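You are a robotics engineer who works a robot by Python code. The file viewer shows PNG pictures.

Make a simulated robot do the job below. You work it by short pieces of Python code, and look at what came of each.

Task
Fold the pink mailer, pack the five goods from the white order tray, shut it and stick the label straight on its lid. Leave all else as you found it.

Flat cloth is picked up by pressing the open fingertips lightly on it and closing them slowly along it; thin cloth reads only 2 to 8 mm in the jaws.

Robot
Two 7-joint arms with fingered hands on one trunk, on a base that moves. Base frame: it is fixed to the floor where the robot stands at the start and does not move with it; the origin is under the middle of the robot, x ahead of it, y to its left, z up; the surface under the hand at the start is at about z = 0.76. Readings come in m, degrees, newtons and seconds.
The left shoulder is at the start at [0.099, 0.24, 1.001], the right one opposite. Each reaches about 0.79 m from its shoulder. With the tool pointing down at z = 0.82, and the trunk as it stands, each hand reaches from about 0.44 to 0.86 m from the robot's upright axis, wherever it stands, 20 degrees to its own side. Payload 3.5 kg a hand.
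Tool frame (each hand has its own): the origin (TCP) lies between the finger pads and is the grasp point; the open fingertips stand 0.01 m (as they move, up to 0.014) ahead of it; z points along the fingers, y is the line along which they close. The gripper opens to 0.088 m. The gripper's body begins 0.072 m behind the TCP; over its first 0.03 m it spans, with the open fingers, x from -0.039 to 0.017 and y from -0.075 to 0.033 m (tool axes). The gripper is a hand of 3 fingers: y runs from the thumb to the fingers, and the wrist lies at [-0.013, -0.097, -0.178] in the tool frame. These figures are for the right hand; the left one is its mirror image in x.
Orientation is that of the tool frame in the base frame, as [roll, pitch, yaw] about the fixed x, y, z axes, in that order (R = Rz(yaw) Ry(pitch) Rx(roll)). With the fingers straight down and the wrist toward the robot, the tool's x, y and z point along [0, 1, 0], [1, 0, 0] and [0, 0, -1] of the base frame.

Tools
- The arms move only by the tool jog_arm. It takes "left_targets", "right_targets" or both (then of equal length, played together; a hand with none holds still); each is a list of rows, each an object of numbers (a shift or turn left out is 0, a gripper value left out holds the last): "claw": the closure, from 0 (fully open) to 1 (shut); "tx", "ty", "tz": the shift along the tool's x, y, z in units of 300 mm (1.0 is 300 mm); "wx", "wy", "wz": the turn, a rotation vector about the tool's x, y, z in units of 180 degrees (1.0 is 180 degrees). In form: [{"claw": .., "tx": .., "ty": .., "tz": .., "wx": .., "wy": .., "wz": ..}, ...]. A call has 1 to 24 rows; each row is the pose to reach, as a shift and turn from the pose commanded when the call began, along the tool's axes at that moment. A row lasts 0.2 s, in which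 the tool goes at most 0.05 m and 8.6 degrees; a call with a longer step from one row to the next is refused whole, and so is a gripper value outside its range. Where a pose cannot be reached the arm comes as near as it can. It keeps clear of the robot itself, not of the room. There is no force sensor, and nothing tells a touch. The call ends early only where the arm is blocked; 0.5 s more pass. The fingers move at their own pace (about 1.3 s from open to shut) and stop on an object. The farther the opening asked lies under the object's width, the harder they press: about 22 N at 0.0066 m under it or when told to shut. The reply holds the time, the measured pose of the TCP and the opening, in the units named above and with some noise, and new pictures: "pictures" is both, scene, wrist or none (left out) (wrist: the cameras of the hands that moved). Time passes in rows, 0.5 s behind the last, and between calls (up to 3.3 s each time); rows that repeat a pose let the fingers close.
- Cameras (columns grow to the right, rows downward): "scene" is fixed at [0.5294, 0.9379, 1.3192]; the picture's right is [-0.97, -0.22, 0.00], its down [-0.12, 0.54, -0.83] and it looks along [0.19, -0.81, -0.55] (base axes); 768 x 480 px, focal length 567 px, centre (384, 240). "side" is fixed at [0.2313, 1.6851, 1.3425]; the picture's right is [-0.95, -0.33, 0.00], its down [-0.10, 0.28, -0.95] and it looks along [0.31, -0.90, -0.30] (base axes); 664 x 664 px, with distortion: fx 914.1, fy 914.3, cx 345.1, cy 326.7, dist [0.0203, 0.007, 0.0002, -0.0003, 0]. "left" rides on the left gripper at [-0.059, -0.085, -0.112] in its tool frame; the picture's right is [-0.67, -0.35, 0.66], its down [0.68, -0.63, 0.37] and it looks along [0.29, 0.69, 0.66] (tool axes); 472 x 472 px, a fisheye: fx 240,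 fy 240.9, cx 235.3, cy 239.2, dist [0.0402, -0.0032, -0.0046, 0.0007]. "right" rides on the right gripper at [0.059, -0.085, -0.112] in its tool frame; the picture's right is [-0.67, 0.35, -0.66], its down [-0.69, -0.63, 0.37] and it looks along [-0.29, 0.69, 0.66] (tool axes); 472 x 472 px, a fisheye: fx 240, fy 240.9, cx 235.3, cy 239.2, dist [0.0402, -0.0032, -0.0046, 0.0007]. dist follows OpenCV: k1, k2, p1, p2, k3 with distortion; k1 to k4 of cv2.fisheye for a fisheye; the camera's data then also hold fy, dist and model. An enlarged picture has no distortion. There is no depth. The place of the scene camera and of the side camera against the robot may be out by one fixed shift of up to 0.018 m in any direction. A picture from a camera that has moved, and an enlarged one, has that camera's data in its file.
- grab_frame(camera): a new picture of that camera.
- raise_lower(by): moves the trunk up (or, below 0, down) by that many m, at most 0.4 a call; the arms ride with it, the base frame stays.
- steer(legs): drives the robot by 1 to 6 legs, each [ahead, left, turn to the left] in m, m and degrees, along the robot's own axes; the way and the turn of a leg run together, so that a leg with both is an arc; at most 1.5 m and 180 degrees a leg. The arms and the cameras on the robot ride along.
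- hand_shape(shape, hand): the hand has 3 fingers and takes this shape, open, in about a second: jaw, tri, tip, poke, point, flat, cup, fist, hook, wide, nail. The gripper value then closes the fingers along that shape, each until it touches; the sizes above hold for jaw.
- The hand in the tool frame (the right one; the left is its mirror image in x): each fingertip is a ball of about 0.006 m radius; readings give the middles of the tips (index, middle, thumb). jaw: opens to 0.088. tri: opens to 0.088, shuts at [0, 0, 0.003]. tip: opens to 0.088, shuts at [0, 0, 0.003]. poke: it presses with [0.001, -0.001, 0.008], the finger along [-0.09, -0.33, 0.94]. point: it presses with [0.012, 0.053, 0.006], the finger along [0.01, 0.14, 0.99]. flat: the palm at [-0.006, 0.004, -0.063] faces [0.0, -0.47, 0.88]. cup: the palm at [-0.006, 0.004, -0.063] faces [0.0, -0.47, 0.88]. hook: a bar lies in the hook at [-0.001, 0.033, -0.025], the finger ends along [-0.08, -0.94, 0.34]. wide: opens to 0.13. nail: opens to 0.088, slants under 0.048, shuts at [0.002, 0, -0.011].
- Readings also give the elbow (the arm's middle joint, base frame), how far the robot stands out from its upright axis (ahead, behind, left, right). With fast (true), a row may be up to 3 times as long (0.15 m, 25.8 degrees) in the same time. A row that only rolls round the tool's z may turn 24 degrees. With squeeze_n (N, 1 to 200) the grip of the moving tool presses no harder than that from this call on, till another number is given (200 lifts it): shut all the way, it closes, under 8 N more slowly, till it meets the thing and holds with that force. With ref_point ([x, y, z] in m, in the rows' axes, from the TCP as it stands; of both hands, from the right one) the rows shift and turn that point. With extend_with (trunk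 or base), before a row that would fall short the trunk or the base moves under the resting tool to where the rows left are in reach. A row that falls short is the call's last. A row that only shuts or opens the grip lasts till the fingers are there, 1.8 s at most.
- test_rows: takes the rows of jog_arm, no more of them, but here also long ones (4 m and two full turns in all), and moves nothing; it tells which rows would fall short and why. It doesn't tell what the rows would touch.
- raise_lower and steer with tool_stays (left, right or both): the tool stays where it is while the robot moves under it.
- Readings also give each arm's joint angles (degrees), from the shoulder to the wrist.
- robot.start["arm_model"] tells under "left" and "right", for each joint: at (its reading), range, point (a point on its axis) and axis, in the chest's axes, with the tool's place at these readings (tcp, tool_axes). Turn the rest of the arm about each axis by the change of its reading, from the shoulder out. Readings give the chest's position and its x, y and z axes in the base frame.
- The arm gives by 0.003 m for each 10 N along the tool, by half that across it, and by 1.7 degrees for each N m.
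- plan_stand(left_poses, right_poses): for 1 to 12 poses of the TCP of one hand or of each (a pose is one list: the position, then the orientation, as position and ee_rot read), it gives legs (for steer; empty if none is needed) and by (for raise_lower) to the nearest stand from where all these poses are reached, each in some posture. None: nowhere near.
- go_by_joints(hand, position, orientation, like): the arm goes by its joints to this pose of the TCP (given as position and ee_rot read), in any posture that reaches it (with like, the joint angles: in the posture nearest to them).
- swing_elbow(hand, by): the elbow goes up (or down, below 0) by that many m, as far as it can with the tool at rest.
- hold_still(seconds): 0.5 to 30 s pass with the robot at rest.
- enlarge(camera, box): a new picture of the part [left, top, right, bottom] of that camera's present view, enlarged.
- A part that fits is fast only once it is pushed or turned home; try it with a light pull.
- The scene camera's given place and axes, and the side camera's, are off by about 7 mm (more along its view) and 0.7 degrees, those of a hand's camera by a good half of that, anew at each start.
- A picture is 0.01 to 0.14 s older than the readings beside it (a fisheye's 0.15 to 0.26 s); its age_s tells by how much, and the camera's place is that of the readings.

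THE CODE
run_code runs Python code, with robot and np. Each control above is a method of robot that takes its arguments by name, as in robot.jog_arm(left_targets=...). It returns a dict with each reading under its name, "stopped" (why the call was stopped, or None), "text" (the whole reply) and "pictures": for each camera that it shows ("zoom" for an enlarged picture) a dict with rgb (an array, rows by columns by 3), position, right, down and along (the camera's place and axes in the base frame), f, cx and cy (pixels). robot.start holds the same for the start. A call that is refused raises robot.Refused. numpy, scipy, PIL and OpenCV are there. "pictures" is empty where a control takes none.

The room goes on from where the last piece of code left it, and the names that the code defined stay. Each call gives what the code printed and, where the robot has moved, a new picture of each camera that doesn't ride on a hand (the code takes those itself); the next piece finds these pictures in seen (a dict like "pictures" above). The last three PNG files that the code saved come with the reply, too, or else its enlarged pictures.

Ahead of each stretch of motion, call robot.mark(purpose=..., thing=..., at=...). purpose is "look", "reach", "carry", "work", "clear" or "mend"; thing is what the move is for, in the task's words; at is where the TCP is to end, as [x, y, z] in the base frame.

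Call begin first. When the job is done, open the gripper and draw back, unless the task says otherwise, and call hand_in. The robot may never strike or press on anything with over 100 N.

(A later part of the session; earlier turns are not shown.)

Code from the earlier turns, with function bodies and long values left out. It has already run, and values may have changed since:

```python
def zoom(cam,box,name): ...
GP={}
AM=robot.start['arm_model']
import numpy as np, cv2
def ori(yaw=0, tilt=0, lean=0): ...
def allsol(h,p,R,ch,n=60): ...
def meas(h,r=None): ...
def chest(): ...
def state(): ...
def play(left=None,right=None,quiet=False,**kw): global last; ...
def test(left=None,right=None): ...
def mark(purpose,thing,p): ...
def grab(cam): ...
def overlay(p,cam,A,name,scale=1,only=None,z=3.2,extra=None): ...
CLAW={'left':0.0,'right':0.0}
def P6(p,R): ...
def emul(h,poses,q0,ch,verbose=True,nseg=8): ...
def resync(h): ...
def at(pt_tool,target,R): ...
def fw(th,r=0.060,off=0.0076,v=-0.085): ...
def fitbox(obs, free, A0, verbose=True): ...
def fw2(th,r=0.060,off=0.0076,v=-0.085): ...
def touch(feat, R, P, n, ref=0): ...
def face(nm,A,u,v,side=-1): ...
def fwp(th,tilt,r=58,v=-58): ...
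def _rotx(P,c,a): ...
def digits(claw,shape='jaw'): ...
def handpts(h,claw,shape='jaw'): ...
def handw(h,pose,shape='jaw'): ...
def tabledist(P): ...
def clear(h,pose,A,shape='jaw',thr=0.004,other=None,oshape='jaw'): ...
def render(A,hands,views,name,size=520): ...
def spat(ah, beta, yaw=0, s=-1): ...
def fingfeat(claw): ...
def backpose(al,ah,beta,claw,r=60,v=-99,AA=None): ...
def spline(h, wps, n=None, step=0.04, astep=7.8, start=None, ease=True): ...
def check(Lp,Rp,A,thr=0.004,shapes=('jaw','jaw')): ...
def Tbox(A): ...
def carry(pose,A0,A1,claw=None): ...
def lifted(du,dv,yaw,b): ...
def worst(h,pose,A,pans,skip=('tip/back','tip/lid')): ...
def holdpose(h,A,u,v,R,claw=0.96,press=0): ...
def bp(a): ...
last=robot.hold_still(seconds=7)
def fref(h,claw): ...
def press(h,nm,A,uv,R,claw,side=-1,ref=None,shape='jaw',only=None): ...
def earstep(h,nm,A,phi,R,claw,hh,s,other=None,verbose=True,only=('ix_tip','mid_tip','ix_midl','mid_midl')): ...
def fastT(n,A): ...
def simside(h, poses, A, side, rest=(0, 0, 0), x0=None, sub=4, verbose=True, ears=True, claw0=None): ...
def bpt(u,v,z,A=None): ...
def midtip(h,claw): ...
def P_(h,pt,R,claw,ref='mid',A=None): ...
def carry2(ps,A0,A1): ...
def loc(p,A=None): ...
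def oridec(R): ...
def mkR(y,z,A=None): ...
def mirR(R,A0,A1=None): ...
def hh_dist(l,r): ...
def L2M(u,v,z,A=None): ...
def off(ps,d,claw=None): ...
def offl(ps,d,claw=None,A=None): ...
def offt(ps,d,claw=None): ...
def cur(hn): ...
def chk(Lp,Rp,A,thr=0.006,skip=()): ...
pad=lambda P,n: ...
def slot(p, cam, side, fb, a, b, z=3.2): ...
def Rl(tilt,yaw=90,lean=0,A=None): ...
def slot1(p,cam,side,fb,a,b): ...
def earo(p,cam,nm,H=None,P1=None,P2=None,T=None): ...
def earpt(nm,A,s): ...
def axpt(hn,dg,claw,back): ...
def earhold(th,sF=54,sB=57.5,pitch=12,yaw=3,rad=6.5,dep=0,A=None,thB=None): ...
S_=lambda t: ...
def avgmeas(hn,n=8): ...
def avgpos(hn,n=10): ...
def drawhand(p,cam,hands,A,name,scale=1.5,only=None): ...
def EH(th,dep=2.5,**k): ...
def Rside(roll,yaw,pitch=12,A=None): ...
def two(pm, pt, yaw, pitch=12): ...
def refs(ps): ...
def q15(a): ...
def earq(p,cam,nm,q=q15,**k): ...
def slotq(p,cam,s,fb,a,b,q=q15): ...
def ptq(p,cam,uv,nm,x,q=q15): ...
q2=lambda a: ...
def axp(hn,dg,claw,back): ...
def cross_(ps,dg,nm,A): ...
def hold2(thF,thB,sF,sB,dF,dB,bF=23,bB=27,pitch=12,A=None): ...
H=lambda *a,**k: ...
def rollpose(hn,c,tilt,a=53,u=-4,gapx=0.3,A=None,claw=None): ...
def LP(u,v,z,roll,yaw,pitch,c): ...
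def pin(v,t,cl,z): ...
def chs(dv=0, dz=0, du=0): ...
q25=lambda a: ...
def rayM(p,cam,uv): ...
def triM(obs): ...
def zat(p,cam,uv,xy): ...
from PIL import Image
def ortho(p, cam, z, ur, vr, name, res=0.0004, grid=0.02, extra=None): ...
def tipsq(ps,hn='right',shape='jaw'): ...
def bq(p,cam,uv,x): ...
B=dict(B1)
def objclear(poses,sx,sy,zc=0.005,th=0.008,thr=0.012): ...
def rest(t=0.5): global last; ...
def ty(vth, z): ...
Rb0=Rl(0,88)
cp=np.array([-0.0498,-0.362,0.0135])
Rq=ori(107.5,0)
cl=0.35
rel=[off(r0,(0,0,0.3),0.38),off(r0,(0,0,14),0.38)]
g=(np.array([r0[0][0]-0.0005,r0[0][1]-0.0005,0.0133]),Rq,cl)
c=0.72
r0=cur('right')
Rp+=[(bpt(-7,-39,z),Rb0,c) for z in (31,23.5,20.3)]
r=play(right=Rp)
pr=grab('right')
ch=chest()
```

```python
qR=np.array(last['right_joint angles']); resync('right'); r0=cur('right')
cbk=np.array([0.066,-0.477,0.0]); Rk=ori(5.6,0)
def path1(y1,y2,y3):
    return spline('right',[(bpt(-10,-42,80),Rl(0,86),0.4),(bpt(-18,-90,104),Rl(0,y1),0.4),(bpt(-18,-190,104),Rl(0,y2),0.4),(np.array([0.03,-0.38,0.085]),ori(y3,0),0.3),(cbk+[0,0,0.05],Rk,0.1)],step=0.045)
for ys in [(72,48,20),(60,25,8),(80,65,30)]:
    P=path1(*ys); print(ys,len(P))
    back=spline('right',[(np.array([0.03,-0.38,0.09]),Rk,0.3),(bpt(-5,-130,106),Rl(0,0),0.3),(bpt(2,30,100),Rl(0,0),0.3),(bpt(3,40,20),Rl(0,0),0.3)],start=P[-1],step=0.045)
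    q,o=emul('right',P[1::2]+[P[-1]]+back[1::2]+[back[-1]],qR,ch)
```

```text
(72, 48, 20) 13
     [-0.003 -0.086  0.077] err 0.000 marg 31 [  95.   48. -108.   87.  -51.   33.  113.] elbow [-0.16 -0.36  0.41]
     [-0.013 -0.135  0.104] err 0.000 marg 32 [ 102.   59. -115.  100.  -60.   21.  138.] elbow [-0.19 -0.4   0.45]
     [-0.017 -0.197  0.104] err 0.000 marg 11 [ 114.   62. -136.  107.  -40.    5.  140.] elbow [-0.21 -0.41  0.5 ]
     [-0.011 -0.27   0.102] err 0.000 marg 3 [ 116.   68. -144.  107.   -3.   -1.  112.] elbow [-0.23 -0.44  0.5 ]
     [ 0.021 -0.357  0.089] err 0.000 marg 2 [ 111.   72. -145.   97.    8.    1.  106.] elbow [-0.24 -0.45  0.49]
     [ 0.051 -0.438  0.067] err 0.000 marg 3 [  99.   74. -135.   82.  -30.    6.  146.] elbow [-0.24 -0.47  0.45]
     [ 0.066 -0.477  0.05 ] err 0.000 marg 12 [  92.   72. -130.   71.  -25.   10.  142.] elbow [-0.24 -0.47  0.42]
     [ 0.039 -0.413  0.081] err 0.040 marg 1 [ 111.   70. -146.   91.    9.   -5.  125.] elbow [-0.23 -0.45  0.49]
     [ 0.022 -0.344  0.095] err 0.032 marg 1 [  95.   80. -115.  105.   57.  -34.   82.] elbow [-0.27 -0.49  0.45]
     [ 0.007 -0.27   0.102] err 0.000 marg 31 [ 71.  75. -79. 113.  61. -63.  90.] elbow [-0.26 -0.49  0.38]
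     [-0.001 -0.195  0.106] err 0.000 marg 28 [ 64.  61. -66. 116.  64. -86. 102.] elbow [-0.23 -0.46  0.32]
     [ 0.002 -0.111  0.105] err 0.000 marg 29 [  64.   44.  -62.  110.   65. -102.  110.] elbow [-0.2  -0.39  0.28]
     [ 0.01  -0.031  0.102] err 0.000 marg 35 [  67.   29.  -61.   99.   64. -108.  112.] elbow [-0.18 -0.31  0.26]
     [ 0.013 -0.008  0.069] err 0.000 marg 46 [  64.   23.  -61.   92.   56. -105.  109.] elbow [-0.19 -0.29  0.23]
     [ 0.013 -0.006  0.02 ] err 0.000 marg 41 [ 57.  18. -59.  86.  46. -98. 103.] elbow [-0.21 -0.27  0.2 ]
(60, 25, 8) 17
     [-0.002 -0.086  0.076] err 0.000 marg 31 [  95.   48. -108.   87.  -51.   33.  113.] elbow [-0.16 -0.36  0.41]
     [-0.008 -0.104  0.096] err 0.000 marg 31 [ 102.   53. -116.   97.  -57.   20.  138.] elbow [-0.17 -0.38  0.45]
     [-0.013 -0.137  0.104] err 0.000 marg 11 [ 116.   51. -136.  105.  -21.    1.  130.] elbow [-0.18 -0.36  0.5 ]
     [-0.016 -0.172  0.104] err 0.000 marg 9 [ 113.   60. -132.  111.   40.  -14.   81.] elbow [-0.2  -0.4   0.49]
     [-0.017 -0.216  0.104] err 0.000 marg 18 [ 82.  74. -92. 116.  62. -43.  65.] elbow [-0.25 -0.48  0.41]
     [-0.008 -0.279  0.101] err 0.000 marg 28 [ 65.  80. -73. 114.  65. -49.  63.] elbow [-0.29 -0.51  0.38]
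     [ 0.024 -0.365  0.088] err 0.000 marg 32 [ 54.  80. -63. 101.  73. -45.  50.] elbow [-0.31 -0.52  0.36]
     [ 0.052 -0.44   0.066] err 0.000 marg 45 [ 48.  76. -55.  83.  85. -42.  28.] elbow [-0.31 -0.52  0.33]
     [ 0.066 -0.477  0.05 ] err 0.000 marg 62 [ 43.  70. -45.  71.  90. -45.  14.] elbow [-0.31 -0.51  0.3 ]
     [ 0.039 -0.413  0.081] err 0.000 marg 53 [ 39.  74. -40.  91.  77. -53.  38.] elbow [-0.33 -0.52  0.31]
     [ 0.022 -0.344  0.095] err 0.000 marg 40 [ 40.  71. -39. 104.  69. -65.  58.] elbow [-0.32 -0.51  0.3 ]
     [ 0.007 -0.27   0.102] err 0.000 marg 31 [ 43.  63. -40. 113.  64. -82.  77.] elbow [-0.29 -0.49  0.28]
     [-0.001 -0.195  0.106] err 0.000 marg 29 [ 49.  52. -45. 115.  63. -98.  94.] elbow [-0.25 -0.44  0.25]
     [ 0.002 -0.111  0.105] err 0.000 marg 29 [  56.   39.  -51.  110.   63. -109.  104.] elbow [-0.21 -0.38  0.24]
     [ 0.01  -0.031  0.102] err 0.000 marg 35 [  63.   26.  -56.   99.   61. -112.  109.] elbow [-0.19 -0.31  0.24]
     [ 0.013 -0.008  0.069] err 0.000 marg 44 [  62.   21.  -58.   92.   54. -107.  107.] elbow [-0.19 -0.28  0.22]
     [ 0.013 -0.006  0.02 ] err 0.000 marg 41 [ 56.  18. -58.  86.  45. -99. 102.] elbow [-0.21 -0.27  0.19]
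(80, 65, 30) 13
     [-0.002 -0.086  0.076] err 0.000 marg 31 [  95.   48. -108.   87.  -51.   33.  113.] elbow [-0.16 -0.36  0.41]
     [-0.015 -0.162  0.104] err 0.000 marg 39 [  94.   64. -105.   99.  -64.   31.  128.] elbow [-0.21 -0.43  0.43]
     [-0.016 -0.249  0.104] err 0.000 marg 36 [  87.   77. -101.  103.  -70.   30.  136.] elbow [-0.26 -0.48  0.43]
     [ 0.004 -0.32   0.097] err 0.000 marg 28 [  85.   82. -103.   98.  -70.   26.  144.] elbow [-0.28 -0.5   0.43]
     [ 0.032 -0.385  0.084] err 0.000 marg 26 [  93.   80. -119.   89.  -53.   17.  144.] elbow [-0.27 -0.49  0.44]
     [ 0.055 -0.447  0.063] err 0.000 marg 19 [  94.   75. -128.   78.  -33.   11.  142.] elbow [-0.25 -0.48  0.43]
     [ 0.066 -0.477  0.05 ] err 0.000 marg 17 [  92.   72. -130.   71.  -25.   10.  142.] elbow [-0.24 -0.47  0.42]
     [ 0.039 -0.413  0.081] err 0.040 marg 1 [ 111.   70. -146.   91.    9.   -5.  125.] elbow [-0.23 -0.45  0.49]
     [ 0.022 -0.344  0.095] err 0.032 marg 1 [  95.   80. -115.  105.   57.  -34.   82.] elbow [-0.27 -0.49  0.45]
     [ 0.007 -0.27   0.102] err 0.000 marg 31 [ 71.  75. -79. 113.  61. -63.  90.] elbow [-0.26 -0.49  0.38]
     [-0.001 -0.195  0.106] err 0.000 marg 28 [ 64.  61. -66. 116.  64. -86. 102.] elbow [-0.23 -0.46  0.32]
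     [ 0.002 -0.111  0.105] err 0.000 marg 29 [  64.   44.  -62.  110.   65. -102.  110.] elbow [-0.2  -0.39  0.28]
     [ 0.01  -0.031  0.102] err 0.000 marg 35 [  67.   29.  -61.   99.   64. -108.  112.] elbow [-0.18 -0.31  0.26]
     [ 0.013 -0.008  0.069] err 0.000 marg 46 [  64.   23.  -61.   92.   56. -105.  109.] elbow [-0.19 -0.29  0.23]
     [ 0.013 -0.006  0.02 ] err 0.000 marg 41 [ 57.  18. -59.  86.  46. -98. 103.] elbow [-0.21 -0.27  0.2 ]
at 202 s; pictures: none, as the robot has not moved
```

```python
P=path1(60,25,8)
rel=[off(r0,(0,0,0.3),0.42),off(r0,(0,0,14),0.42)]
P=rel+spline('right',[(bpt(-10,-42,80),Rl(0,86),0.4),(bpt(-18,-90,104),Rl(0,60),0.35),(bpt(-18,-190,104),Rl(0,25),0.2),(np.array([0.03,-0.38,0.085]),ori(8,0),0.05),(cbk+[0,0,0.055],Rk,0.0)],step=0.045,start=rel[-1])
print(len(P))
chk(None,P,B,thr=0.02)
trip=[(cbk+[0,0,0.005],Rk,0.3),(np.array([0.03,-0.38,0.09]),Rk,0.3),(bpt(-5,-130,106),Rl(0,0),0.3),(bpt(2,30,100),Rl(0,0),0.3),(bpt(3,40,20),Rl(0,0),0.3),(bpt(2,30,100),Rl(0,0),0.3),(bpt(-5,-170,106),Rl(0,0),0.3),(np.array([0.146,-0.41,0.013]),ori(3,0),0.3),(bpt(-5,-170,106),Rl(0,0),0.3),(bpt(0,0,100),Rl(0,0),0.3),(bpt(0,0,28),Rl(0,0),0.3)]
test(right=P); test(right=P[1::2]+[P[-1]]+trip);
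```

```text
18
0 L [123 191 175]  | R [ -6 -37  20] base:ix_tip 8 wingR:wrist 8 table:ix_tip 11 | 
1 L [123 191 175]  | R [ -6 -37  34] wingR:wrist 12 | 
2 L [123 191 175]  | R [-10 -41  78]  | 
3 L [123 191 175]  | R [-12 -49  90]  | 
4 L [123 191 175]  | R [-15 -62  98] spineR:th_tip 19 | 
5 L [123 191 175]  | R [-17 -78 103]  | 
6 L [123 191 175]  | R [-18 -94 104]  | 
7 L [123 191 175]  | R [ -19 -111  104]  | 
8 L [123 191 175]  | R [ -19 -129  104]  | 
9 L [123 191 175]  | R [ -19 -150  104] wingR:mid_prox 20 | 
10 L [123 191 175]  | R [ -19 -173  104] wingR:mid_prox 15 | 
11 L [123 191 175]  | R [ -17 -200  104]  | 
12 L [123 191 175]  | R [  -6 -236  101]  | 
13 L [123 191 175]  | R [  11 -277   95]  | 
14 L [123 191 175]  | R [  29 -318   88]  | 
15 L [123 191 175]  | R [  44 -356   80]  | 
16 L [123 191 175]  | R [  60 -393   69]  | 
17 L [123 191 175]  | R [  75 -429   55]  | 
every row is in reach
right fingertips at the last pose, as now bent (base frame): [[0.625, -0.152, 0.813], [0.622, -0.166, 0.813], [0.573, -0.143, 0.814]]
every row is in reach
right fingertips at the last pose, as now bent (base frame): [[0.725, 0.269, 0.786], [0.72, 0.255, 0.786], [0.675, 0.285, 0.787]]
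at 202 s; pictures: scene, side
```

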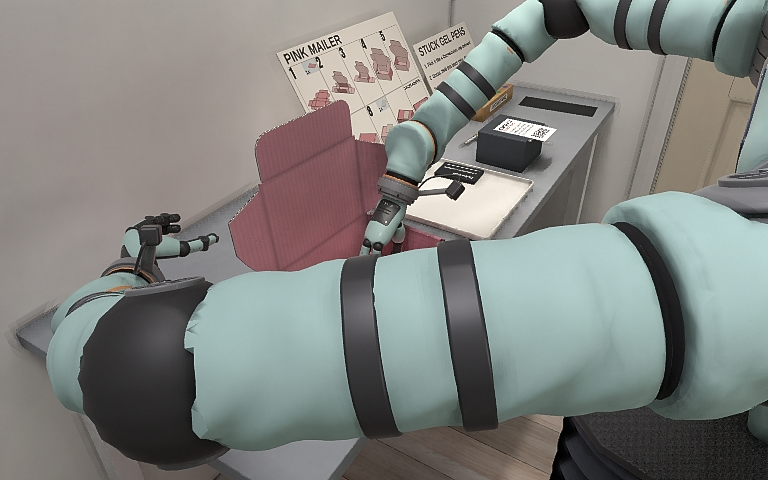

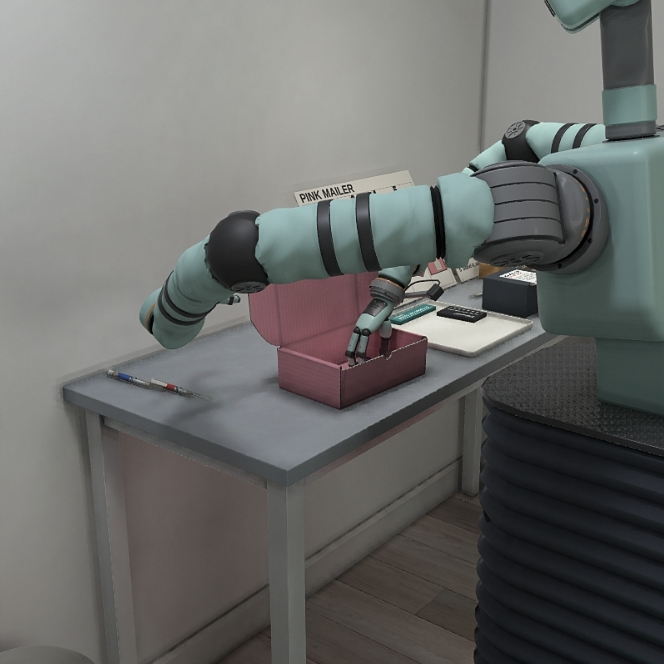

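```python
P=rel+spline('right',[(bpt(-12,-42,82),Rl(0,86),0.42),(bpt(-26,-90,110),Rl(0,60),0.42),(bpt(-28,-190,110),Rl(0,25),0.35),(np.array([0.025,-0.38,0.088]),ori(8,0),0.15),(cbk+[0,0,0.045],Rk,0.0)],step=0.045,start=rel[-1])
t=test(right=P)
mark('reach','goods (black cards)',cbk+[0,0,0.005])
r=play(right=P)
last=robot.hand_shape(shape='wide',hand='right'); print(last['text'][:1500])
pr=grab('right')
o=ortho(pr,'right',0.012,(-0.05,0.21),(-0.56,-0.30),'b.png',res=0.0003,extra=list(GP.values()))
Image.fromarray(pr['rgb']).resize((944,944)).save('a.png')
```

```text
every row is in reach
right fingertips at the last pose, as now bent (base frame): [[0.625, -0.152, 0.803], [0.622, -0.166, 0.803], [0.573, -0.143, 0.804]]
left p [138.7 142.8 172. ] dev [-1.3  2.8 -3. ] rot dev 0.3 w 0.0552 q [77.1, 54.3, -94.4, 64.9, 31.8, 39.0, 119.3] elb [-0.19  0.4   0.34] 
    tips [[172.7, 138.1, 177.6], [172.7, 142.2, 162.0], [103.0, 141.3, 171.5]]
right p [  63.1 -477.9   46.2] dev [-2.9 -0.9  1.2] rot dev 0.4 w 0.0873 q [96.9, 69.5, -141.2, 72.5, 22.2, 8.9, 100.4] elb [-0.23 -0.46  0.43] 
    tips [[111.7, -467.6, 44.4], [113.8, -482.6, 42.5], [13.5, -482.7, 44.8]]
t: 208.2
left_position: [0.8907, 0.4041, 0.9325]
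left_ee_rot: [-179.3, 78.3, 69.6]
left_gripper_width: 0.0552
left_shape: jaw
left_fingertips: [[-0.0064, 0.034, 0.0034], [0.0097, 0.034, 0.0025], [0.0002, -0.0357, 0.0017]]
left_joint angles: [77.1, 54.3, -94.4, 64.8, 31.7, 39.0, 119.3]
left_elbow: [0.6698, 0.763, 1.1009]
right_position: [0.6003, -0.1493, 0.806]
right_ee_rot: [179.8, 0.3, 74.9]
right_gripper_width: 0.1256
right_shape: wide
right_fingertips: [[0.0057, 0.0682, -0.0087], [-0.009, 0.0689, -0.0097], [-0.0008, -0.0691, -0.0118]]
right_joint angles: [96.8, 69.5, -141.0, 72.4, 22.1, 8.9, 100.4]
right_elbow: [0.3305, -0.0271, 1.1904]
trunk travel left (down, up): [-0.22, 0.234]
robot x, y, heading: [0.2213, 0.4937, -20.6]
stands out: [0.717, 0.25, 0.476, 0.543]
chest position: [0.2403, 0.4884, 1.1417]
chest axes: [[0.9255, -0.3474, -0.1507], [0.3515, 0.9362, 0.0005], [0.1409, -0.0534, 0.9886]]
at 208 s; pictures: scene, side, b.png, a.png
```

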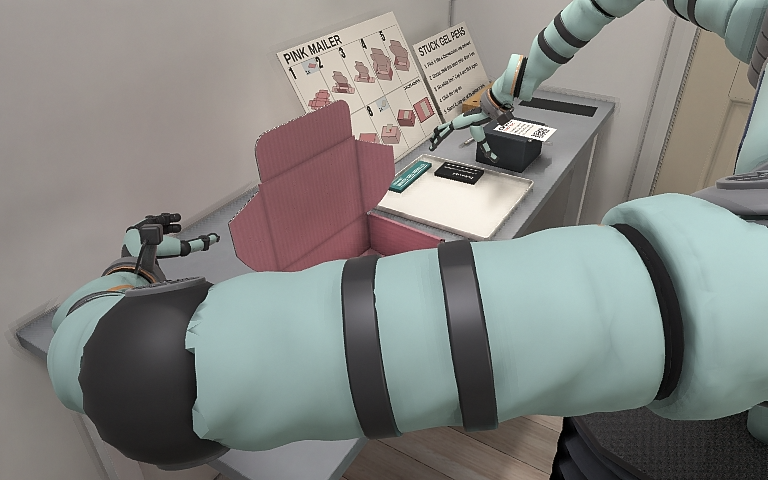

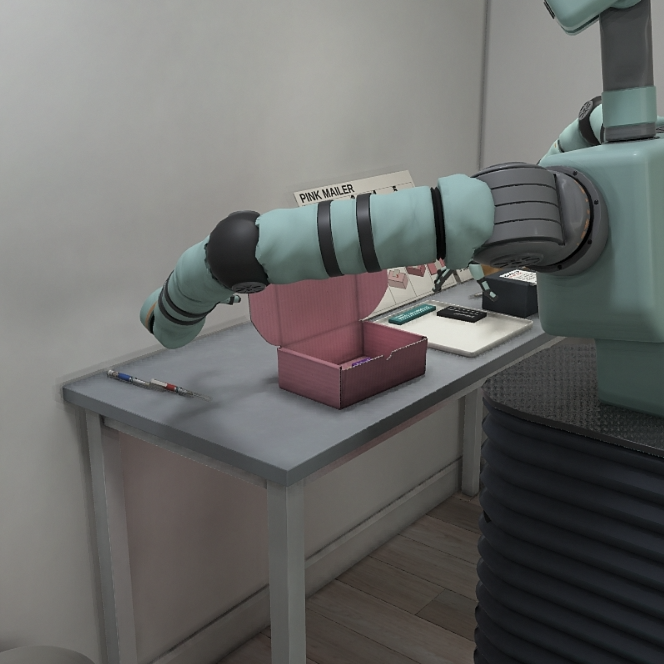

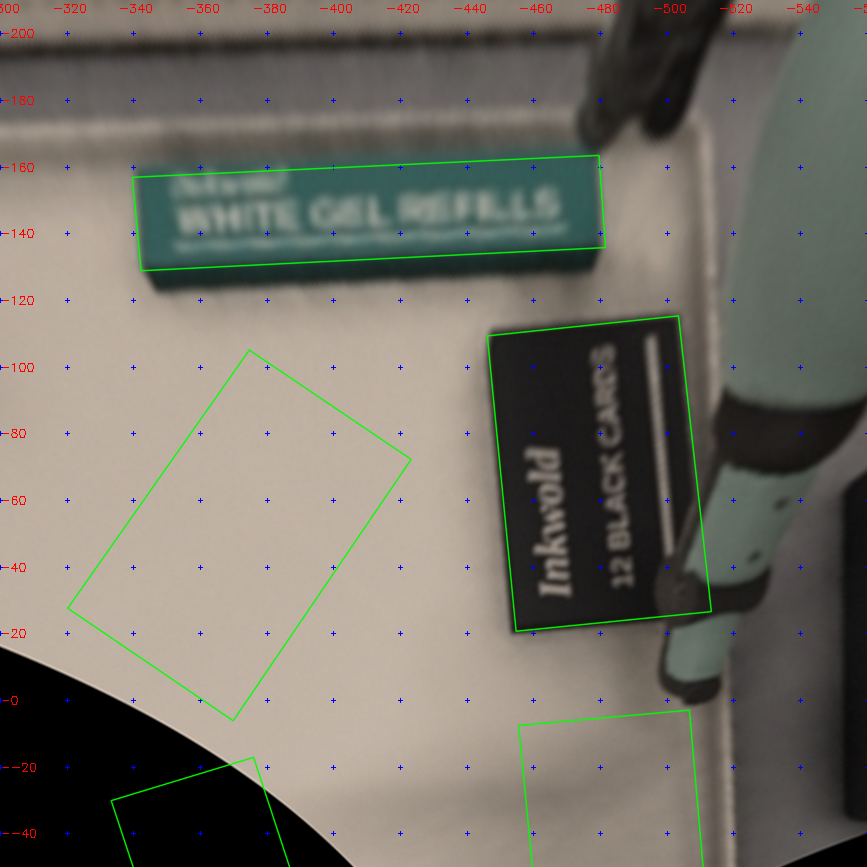

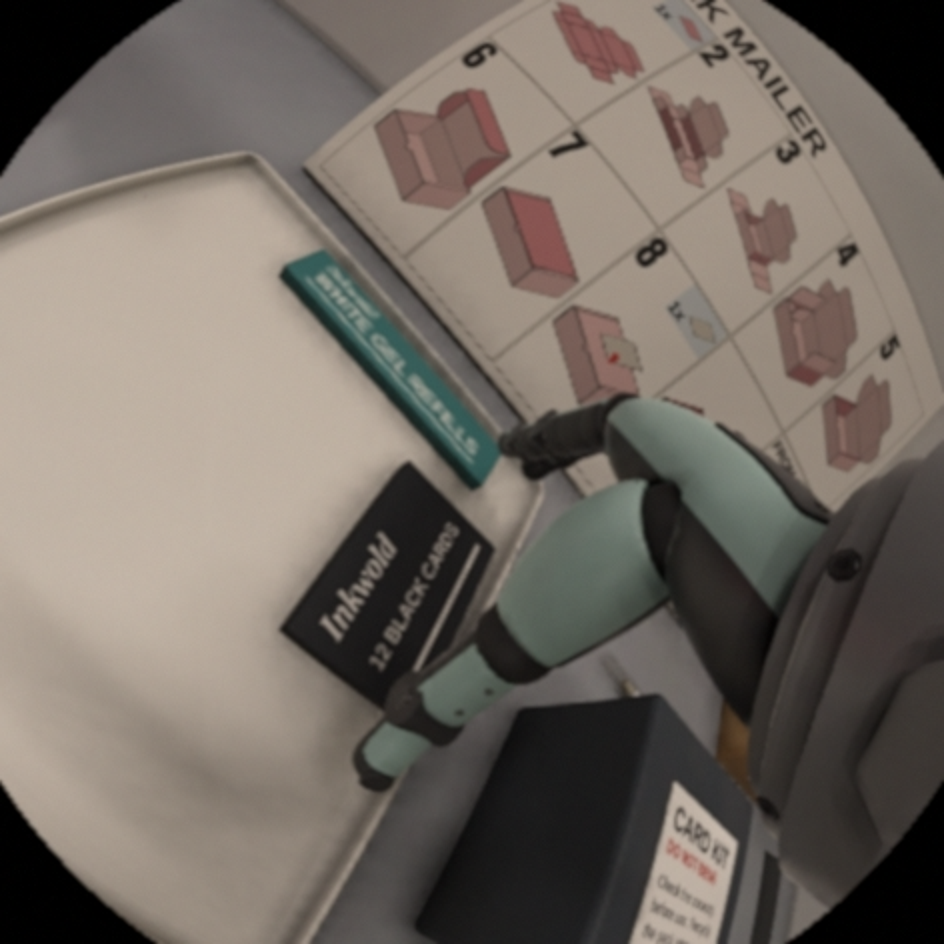

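```python
CLAW['right']=0.0; resync('right')
cbk=np.array([0.0683,-0.479,0.0])
P=[(cbk+[-0.002,0,0.036],Rk,0.12),(cbk+[0,0,0.026],Rk,0.23),(cbk+[0,0,0.018],Rk,0.23)]
r=play(right=P); print(r['right_fingertips'])
pr=grab('right')
tp=[meas('right')[0]+meas('right')[1]@np.array(t) for t in r['right_fingertips']]
circ=lambda c: np.stack([c[0]+0.006*np.cos(np.linspace(0,6.28,16)),c[1]+0.006*np.sin(np.linspace(0,6.28,16))],1)
o=ortho(pr,'right',0.012,(-0.05,0.21),(-0.56,-0.30),'b.png',res=0.0003,extra=list(GP.values())+[circ(c) for c in tp])
```

```text
left p [139.1 142.5 171.7] dev [-0.9  2.5 -3.3] rot dev 0.3 w 0.0552 q [77.1, 54.3, -94.4, 64.9, 31.8, 39.0, 119.3] elb [-0.19  0.4   0.34] 
    tips [[173.1, 137.8, 177.3], [173.1, 141.9, 161.7], [103.4, 141.0, 171.2]]
right p [  67.9 -479.8   17.4] dev [-0.4 -0.8 -0.6] rot dev 0.3 w 0.1055 q [90.1, 67.0, -136.2, 67.2, 22.7, 9.8, 98.6] elb [-0.22 -0.46  0.4 ] 
    tips [[122.6, -469.6, 18.6], [124.9, -482.9, 17.1], [10.2, -485.3, 20.3]]
[[0.0045, 0.0555, -0.001], [-0.0089, 0.0564, 0.0005], [0.0003, -0.0579, -0.0031]]
at 209 s; pictures: scene, side, b.png
```

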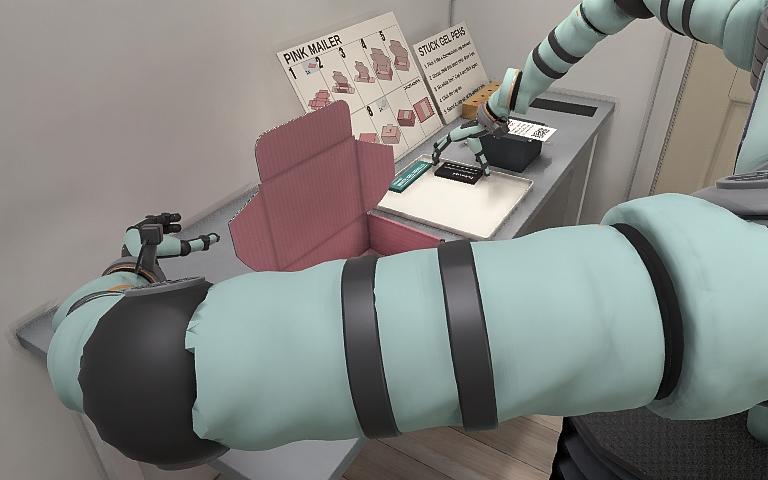

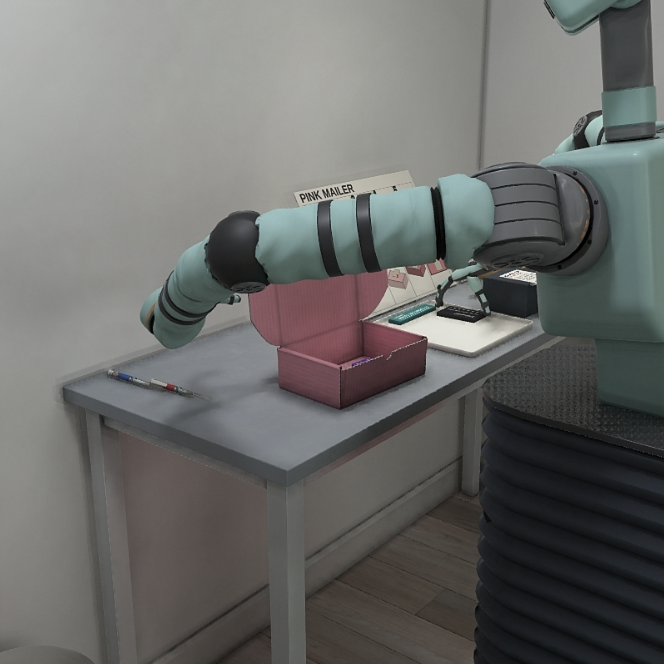

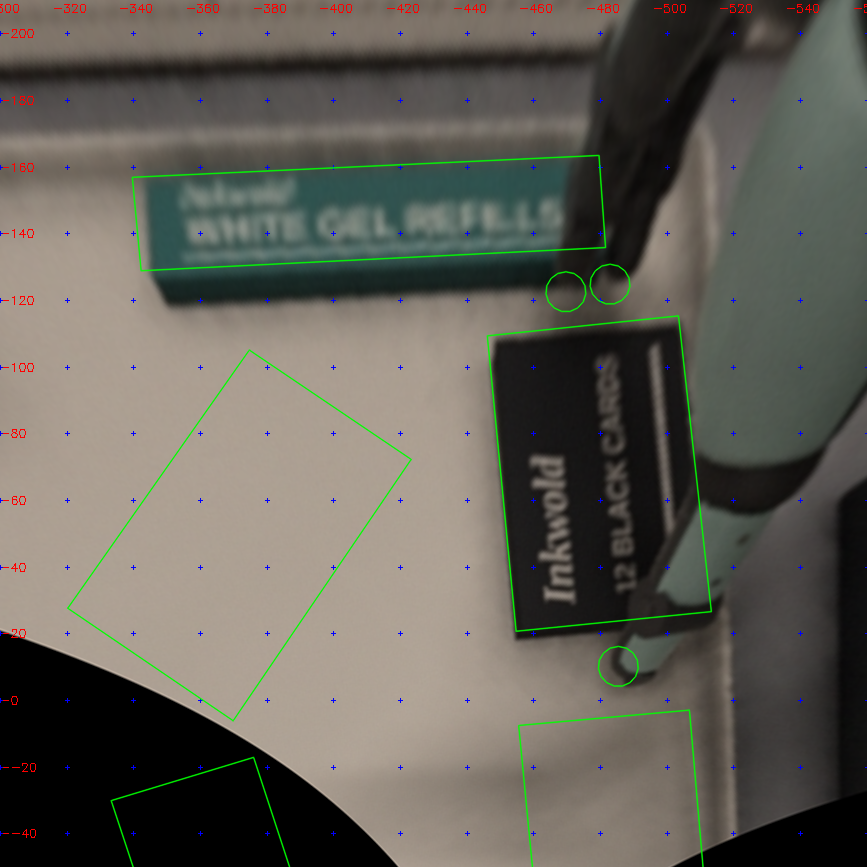

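```python
resync('right'); Rk1=ori(5.6,1); g=np.array([0.0675,-0.479,0.0122]); c=0.6
r=play(right=[(g,Rk1,0.25),(g,Rk1,0.38),(g,Rk1,0.5),(g,Rk1,c)]); print(r['right_fingertips'])
resync('right'); r0=cur('right'); Rb1=Rl(1,0)
Rp=[off(r0,(0,0,5),c)]
Rp+=spline('right',[(r0[0]+[-0.002,0.004,0.032],Rk1,c),(np.array([0.015,-0.36,0.092]),ori(3,1),c),(bpt(-28,-190,108),Rb1,c),(bpt(-20,-90,110),Rb1,c),(bpt(-4,20,108),Rb1,c),(bpt(0,40,94),Rb1,c)],start=Rp[0],step=0.04)
Rp2=[(bpt(1,41,z),Rb1,c) for z in (65,40,27,22,20)]
chk(None,[(a,b,0.0) for a,b,_ in Rp+Rp2],B,thr=0.016); objclear(Rp+Rp2,0.057,0.09,thr=0.02)
test(right=Rp+Rp2);
```

```text
left p [139.  142.7 171.6] dev [-1.   2.7 -3.4] rot dev 0.3 w 0.0552 q [77.1, 54.2, -94.4, 64.7, 31.7, 39.1, 119.4] elb [-0.19  0.4   0.34] 
    tips [[172.9, 138.0, 177.2], [172.9, 142.1, 161.6], [103.3, 141.1, 171.1]]
right p [  68.1 -478.6   13.9] dev [0.6 0.4 1.7] rot dev 0.4 w 0.0825 q [87.9, 67.6, -133.1, 67.1, 22.9, 8.8, 97.2] elb [-0.23 -0.46  0.4 ] 
    tips [[116.1, -468.4, 12.4], [117.8, -482.3, 11.6], [20.7, -483.4, 11.6]]
[[0.0053, 0.0488, 0.0021], [-0.0087, 0.0491, 0.0029], [0.0, -0.0476, 0.0017]]
0 L [123 191 175]  | R [  77 -430   19] table:mid_tip 11 | 
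1 L [123 191 175]  | R [  73 -423   52]  | 
2 L [123 191 175]  | R [  60 -399   69]  | 
3 L [123 191 175]  | R [  42 -361   81]  | 
4 L [123 191 175]  | R [  23 -323   90]  | 
5 L [123 191 175]  | R [   7 -289   97]  | 
6 L [123 191 175]  | R [ -10 -254  102]  | 
7 L [123 191 175]  | R [ -23 -218  106]  | 
8 L [123 191 175]  | R [ -28 -182  108]  | 
9 L [123 191 175]  | R [ -26 -144  109] wingR:mid_midl 14 | 
10 L [123 191 175]  | R [ -22 -106  110]  | 
11 L [123 191 175]  | R [-17 -68 110]  | 
12 L [123 191 175]  | R [-12 -29 110]  | 
13 L [123 191 175]  | R [ -6   8 109]  | 
14 L [123 191 175]  | R [ 0 40 94]  | 
15 L [123 191 175]  | R [ 1 41 65] back:mid_midl 13 lid:mid_midl 13 | 
16 L [123 191 175]  | R [ 1 41 40] back:mid_midl 11 lid:mid_midl 14 | 
17 L [123 191 175]  | R [ 1 41 27] base:mid_tip 16 front:th_tip 15 back:mid_midl 9 lid:mid_prox 15 | 
18 L [123 191 175]  | R [ 1 41 22] base:mid_tip 11 front:th_tip 15 back:mid_midl 9 table:mid_tip 14 | 
19 L [123 191 175]  | R [ 1 41 20] base:mid_tip 9 front:th_tip 14 back:mid_midl 9 table:mid_tip 12 | 
  obj 17 {'base': 14}
  obj 18 {'base': 9}
  obj 19 {'base': 7}
every row is in reach
right fingertips at the last pose, as now bent (base frame): [[0.766, 0.297, 0.779], [0.761, 0.284, 0.778], [0.675, 0.331, 0.777]]
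at 211 s; pictures: scene, side
```

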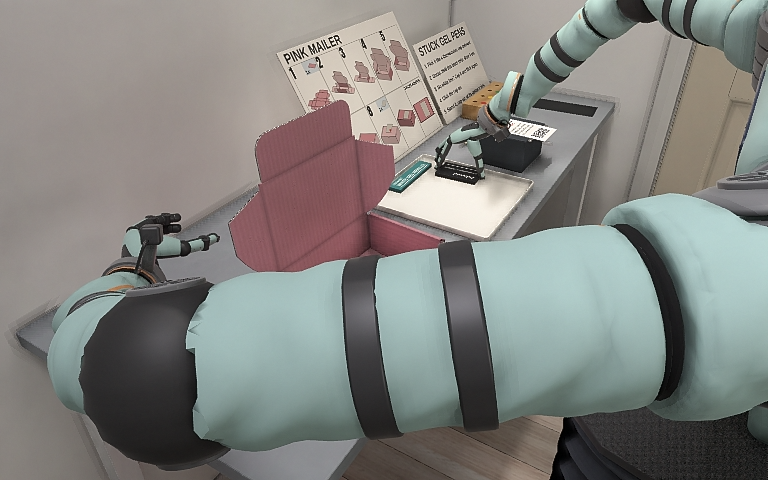

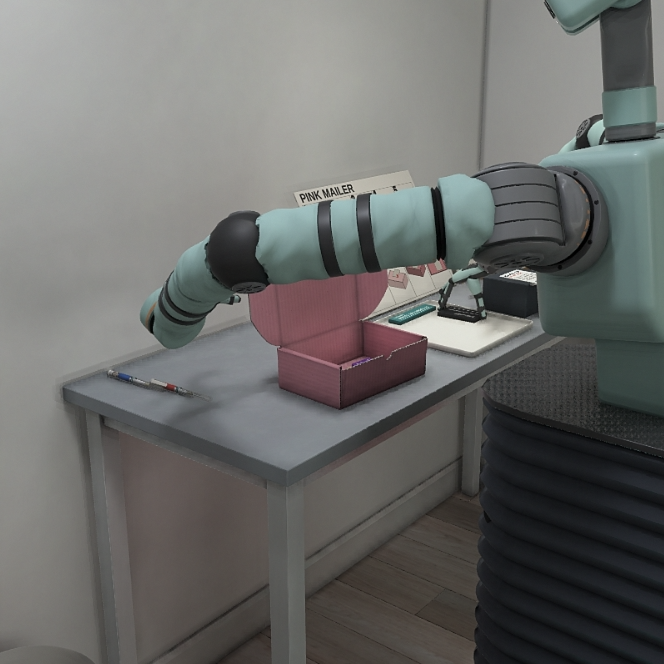

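```python
mark('carry','goods (black cards)',Rp2[-1][0])
r=play(right=Rp)
pl=grab('left'); pr=grab('right')
overlay(pl,'left',B,'a.png',scale=2); overlay(pr,'right',B,'b.png',scale=2,only=['base','front','back','rollL','rollR','lid','wingR'])
```

```text
left p [138.9 143.1 171.2] dev [-1.1  3.1 -3.8] rot dev 0.5 w 0.0552 q [76.8, 53.7, -94.5, 64.1, 31.6, 39.4, 119.2] elb [-0.2   0.4   0.34] 
    tips [[172.9, 138.3, 176.6], [172.9, 142.4, 161.1], [103.2, 141.6, 170.8]]
right p [ 9.8 -6.9 93.6] dev [-0.7 -1.4 -0.4] rot dev 0.3 w 0.0836 q [104.6, 28.4, -107.7, 96.8, 73.1, -74.4, 132.4] elb [-0.14 -0.25  0.43] 
    tips [[57.8, -3.6, 92.0], [58.5, -17.8, 91.4], [-37.7, -4.7, 91.2]]
at 215 s; pictures: scene, side, a.png, b.png
```

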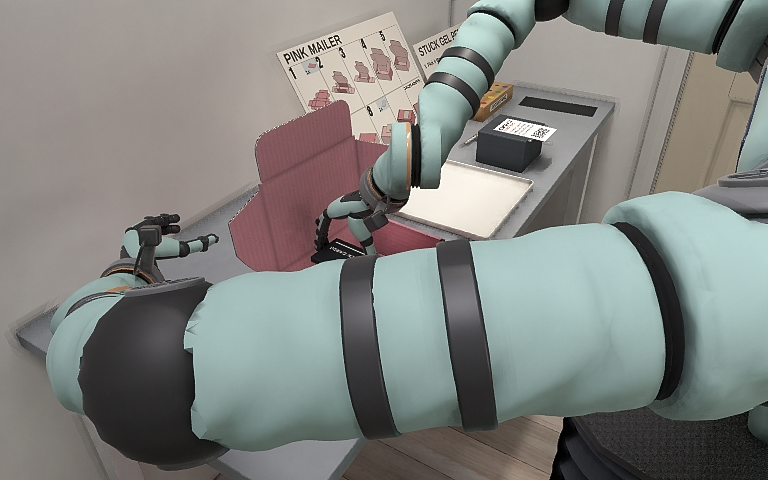

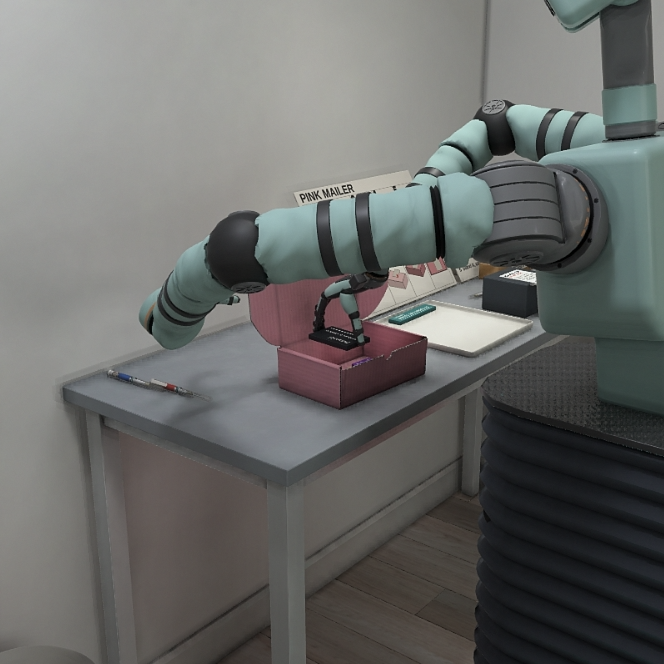

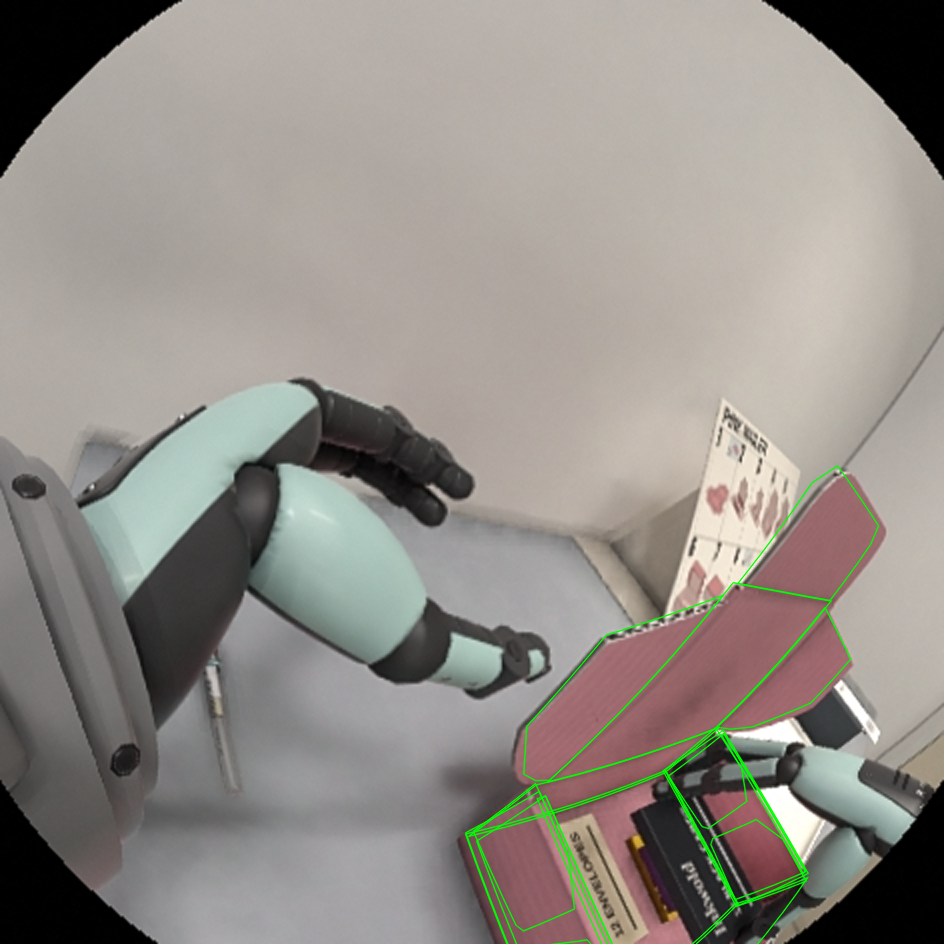

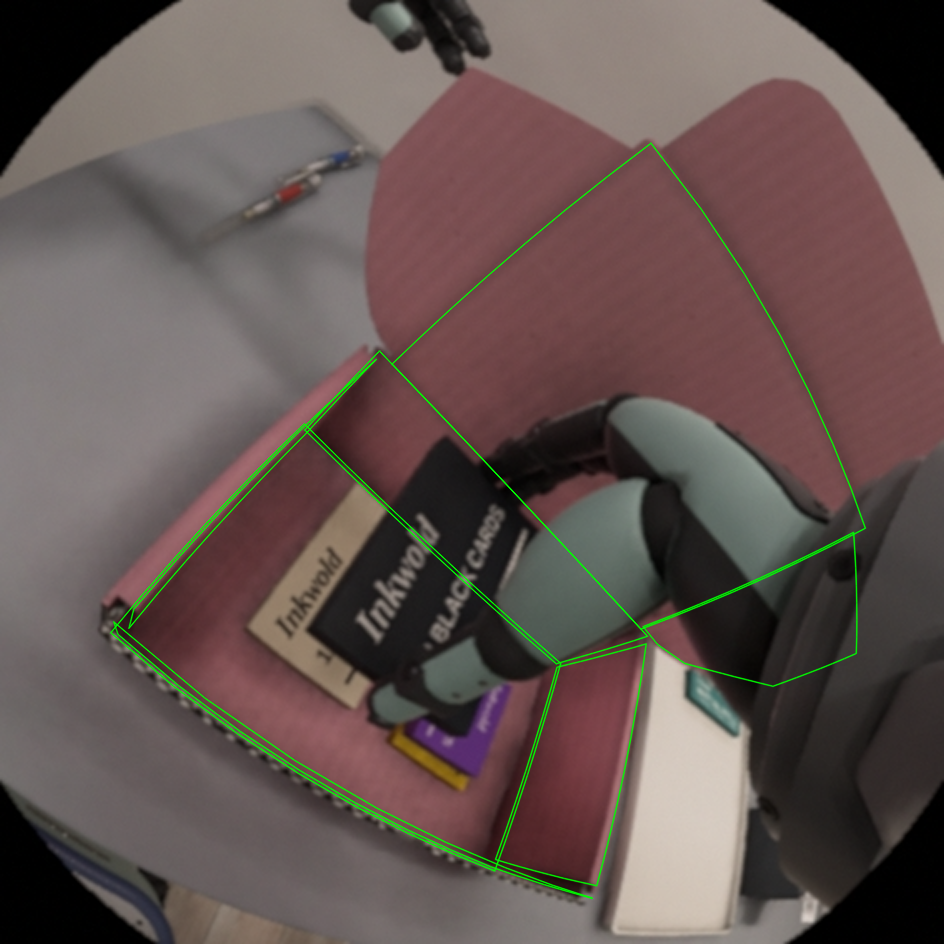

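```python
resync('right')
Rp2=[(bpt(1,41,z),Rb1,c) for z in (66,42,28,22.5,20.3)]
r=play(right=Rp2); print(r['right_fingertips'])
pr=grab('right'); Image.fromarray(pr['rgb']).resize((944,944)).save('b.png')
```

```text
left p [138.4 142.9 171.6] dev [-1.6  2.9 -3.4] rot dev 0.5 w 0.0552 q [76.8, 53.8, -94.5, 64.2, 31.6, 39.3, 119.3] elb [-0.2   0.4   0.34] 
    tips [[172.4, 138.1, 177.1], [172.4, 142.3, 161.5], [102.7, 141.4, 171.1]]
right p [13.5 -2.8 22.6] dev [2.  1.7 2.3] rot dev 0.3 w 0.0836 q [96.3, 22.5, -110.5, 87.9, 64.6, -70.4, 133.3] elb [-0.14 -0.23  0.38] 
    tips [[62.0, 0.2, 21.4], [62.2, -13.6, 20.4], [-34.0, -0.8, 20.2]]
[[0.0051, 0.0483, 0.0019], [-0.0087, 0.0491, 0.0029], [0.0, -0.0476, 0.0017]]
at 217 s; pictures: scene, side, b.png
```

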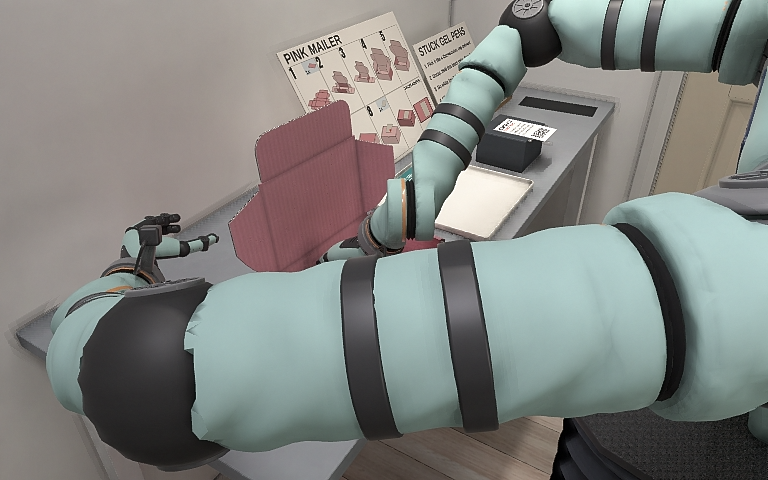

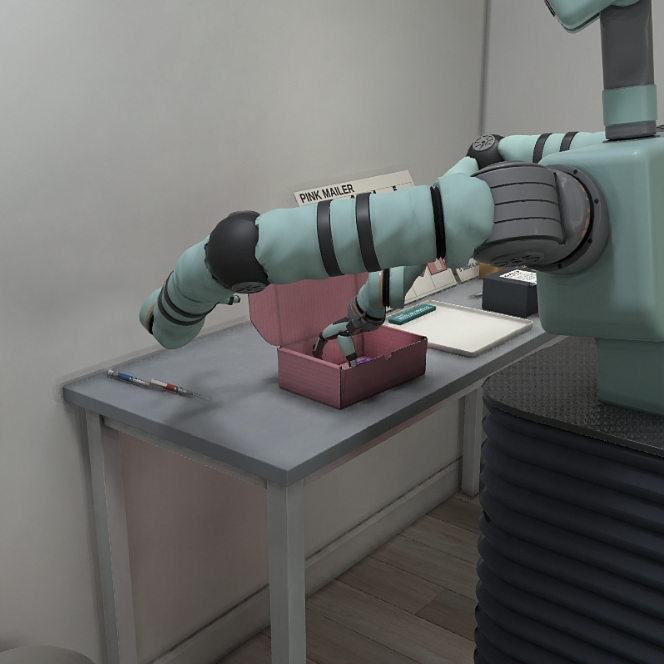

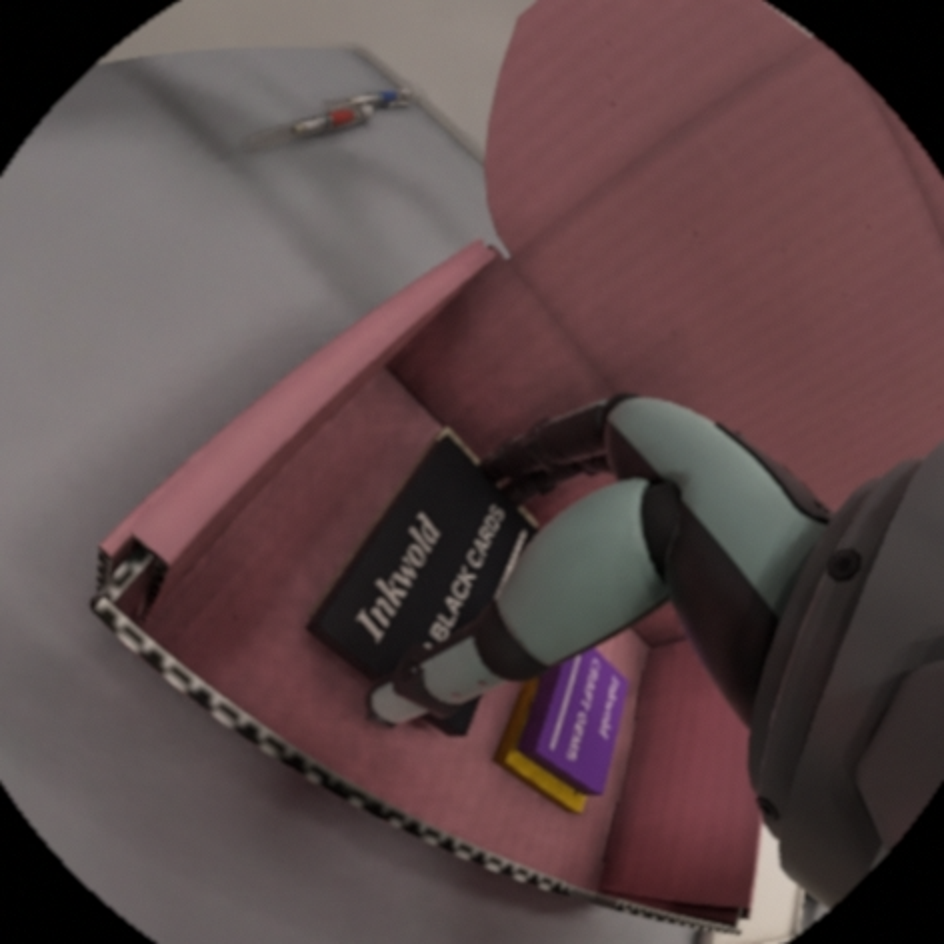

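```python
j2w=lambda c: 1-(0.088/0.13)*(1-c)
w2j=lambda c: 1-(0.13/0.088)*(1-c)
WIDE={'right':True,'left':False}
def playw(left=None,right=None,**kw):
    cv=lambda P,hn: None if P is None else ([(a,b,float(np.clip(j2w(c_),0,1))) for a,b,c_ in P] if WIDE[hn] else P)
    for hn in WIDE:
        if WIDE[hn]: CLAW[hn]=j2w(CLAW[hn])
    try: return play(left=cv(left,'left'),right=cv(right,'right'),**kw)
    finally:
        for hn in WIDE:
            if WIDE[hn]: CLAW[hn]=w2j(CLAW[hn])
CLAW['right']=w2j(CLAW['right'])
resync('right'); r0=cur('right')
Rt=ori(2.7,0); yt=Rt[:,1]; cl=0.33
ft=np.array([0.1657,-0.411,0.0]); pt=ft-yt*0.0352
rel=[off(r0,(-2,0,0.5),-0.07),off(r0,(-2,0,14),-0.07)]
P=rel+spline('right',[(bpt(-3,40,75),Rb1,0.0),(bpt(-14,5,100),Rb1,0.2),(bpt(-18,-100,104),Rb1,cl),(bpt(-8,-190,100),ori(0,0),cl),(np.array([0.085,-0.36,0.075]),Rt,cl),(pt+[-0.002,0.002,0.04],Rt,cl)],step=0.044,start=rel[-1])+[(pt+[0,0,0.029],Rt,cl),(pt+[0,0,0.025],Rt,cl)]
chk(None,[(a,b,max(c_,0)) for a,b,c_ in P],B,thr=0.014)
test(right=[(a,b,0.5) for a,b,_ in P])
mark('reach','goods (teal gel refills)',pt+[0,0,0.013])
r=playw(right=P); print(r['right_fingertips'])
pr=grab('right')
tps=lambda r:[meas('right')[0]+meas('right')[1]@np.array(t) for t in r['right_fingertips']]
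o=ortho(pr,'right',0.012,(0.06,0.21),(-0.52,-0.30),'b.png',res=0.00022,extra=list(GP.values())+[circ(c_) for c_ in tps(r)])
zs=zoom('side',[380,270,480,345],'c.png'); Image.fromarray(pr['rgb']).resize((944,944)).save('a.png')
```

```text
0 L [123 191 175]  | R [ 1 43 23] base:mid_tip 12 back:mid_midl 9 | 
1 L [123 191 175]  | R [ 1 43 37] back:mid_midl 10 | 
2 L [123 191 175]  | R [-4 39 78]  | 
3 L [123 191 175]  | R [-13  12  98]  | 
4 L [123 191 175]  | R [-17 -25 102]  | 
5 L [123 191 175]  | R [-18 -71 104]  | 
6 L [123 191 175]  | R [ -17 -117  104]  | 
7 L [123 191 175]  | R [ -12 -161  102] wingR:ix_prox 13 | 
8 L [123 191 175]  | R [  -5 -202   99]  | 
9 L [123 191 175]  | R [  17 -238   94]  | 
10 L [123 191 175]  | R [  49 -271   87]  | 
11 L [123 191 175]  | R [  81 -303   78]  | 
12 L [123 191 175]  | R [ 109 -332   63]  | 
13 L [123 191 175]  | R [ 135 -360   40]  | 
14 L [123 191 175]  | R [ 137 -362   29]  | 
15 L [123 191 175]  | R [ 137 -362   25]  | 
every row is in reach
right fingertips at the last pose, as now bent (base frame): [[0.732, -0.122, 0.781], [0.728, -0.136, 0.78], [0.638, -0.097, 0.781]]
left p [139.5 142.3 171.1] dev [-0.5  2.3 -3.9] rot dev 0.5 w 0.0552 q [76.8, 53.8, -94.5, 64.1, 31.6, 39.4, 119.2] elb [-0.2   0.4   0.34] 
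    tips [[173.5, 137.5, 176.6], [173.5, 141.7, 161.0], [103.8, 140.9, 170.7]]
right p [ 128.6 -412.3   20.8] dev [-2.   0.3 -4.2] rot dev 0.4 w 0.0598 q [80.5, 60.0, -109.6, 58.7, 108.9, -18.4, 19.4] elb [-0.21 -0.43  0.37] 
    tips [[163.5, -405.8, 17.7], [164.0, -419.6, 18.2], [92.7, -413.8, 17.7]]
[[0.005, 0.0352, 0.003], [-0.0088, 0.0351, 0.0026], [0.0002, -0.0359, 0.0032]]
at 221 s; pictures: scene, side, b.png, c.png, a.png
```

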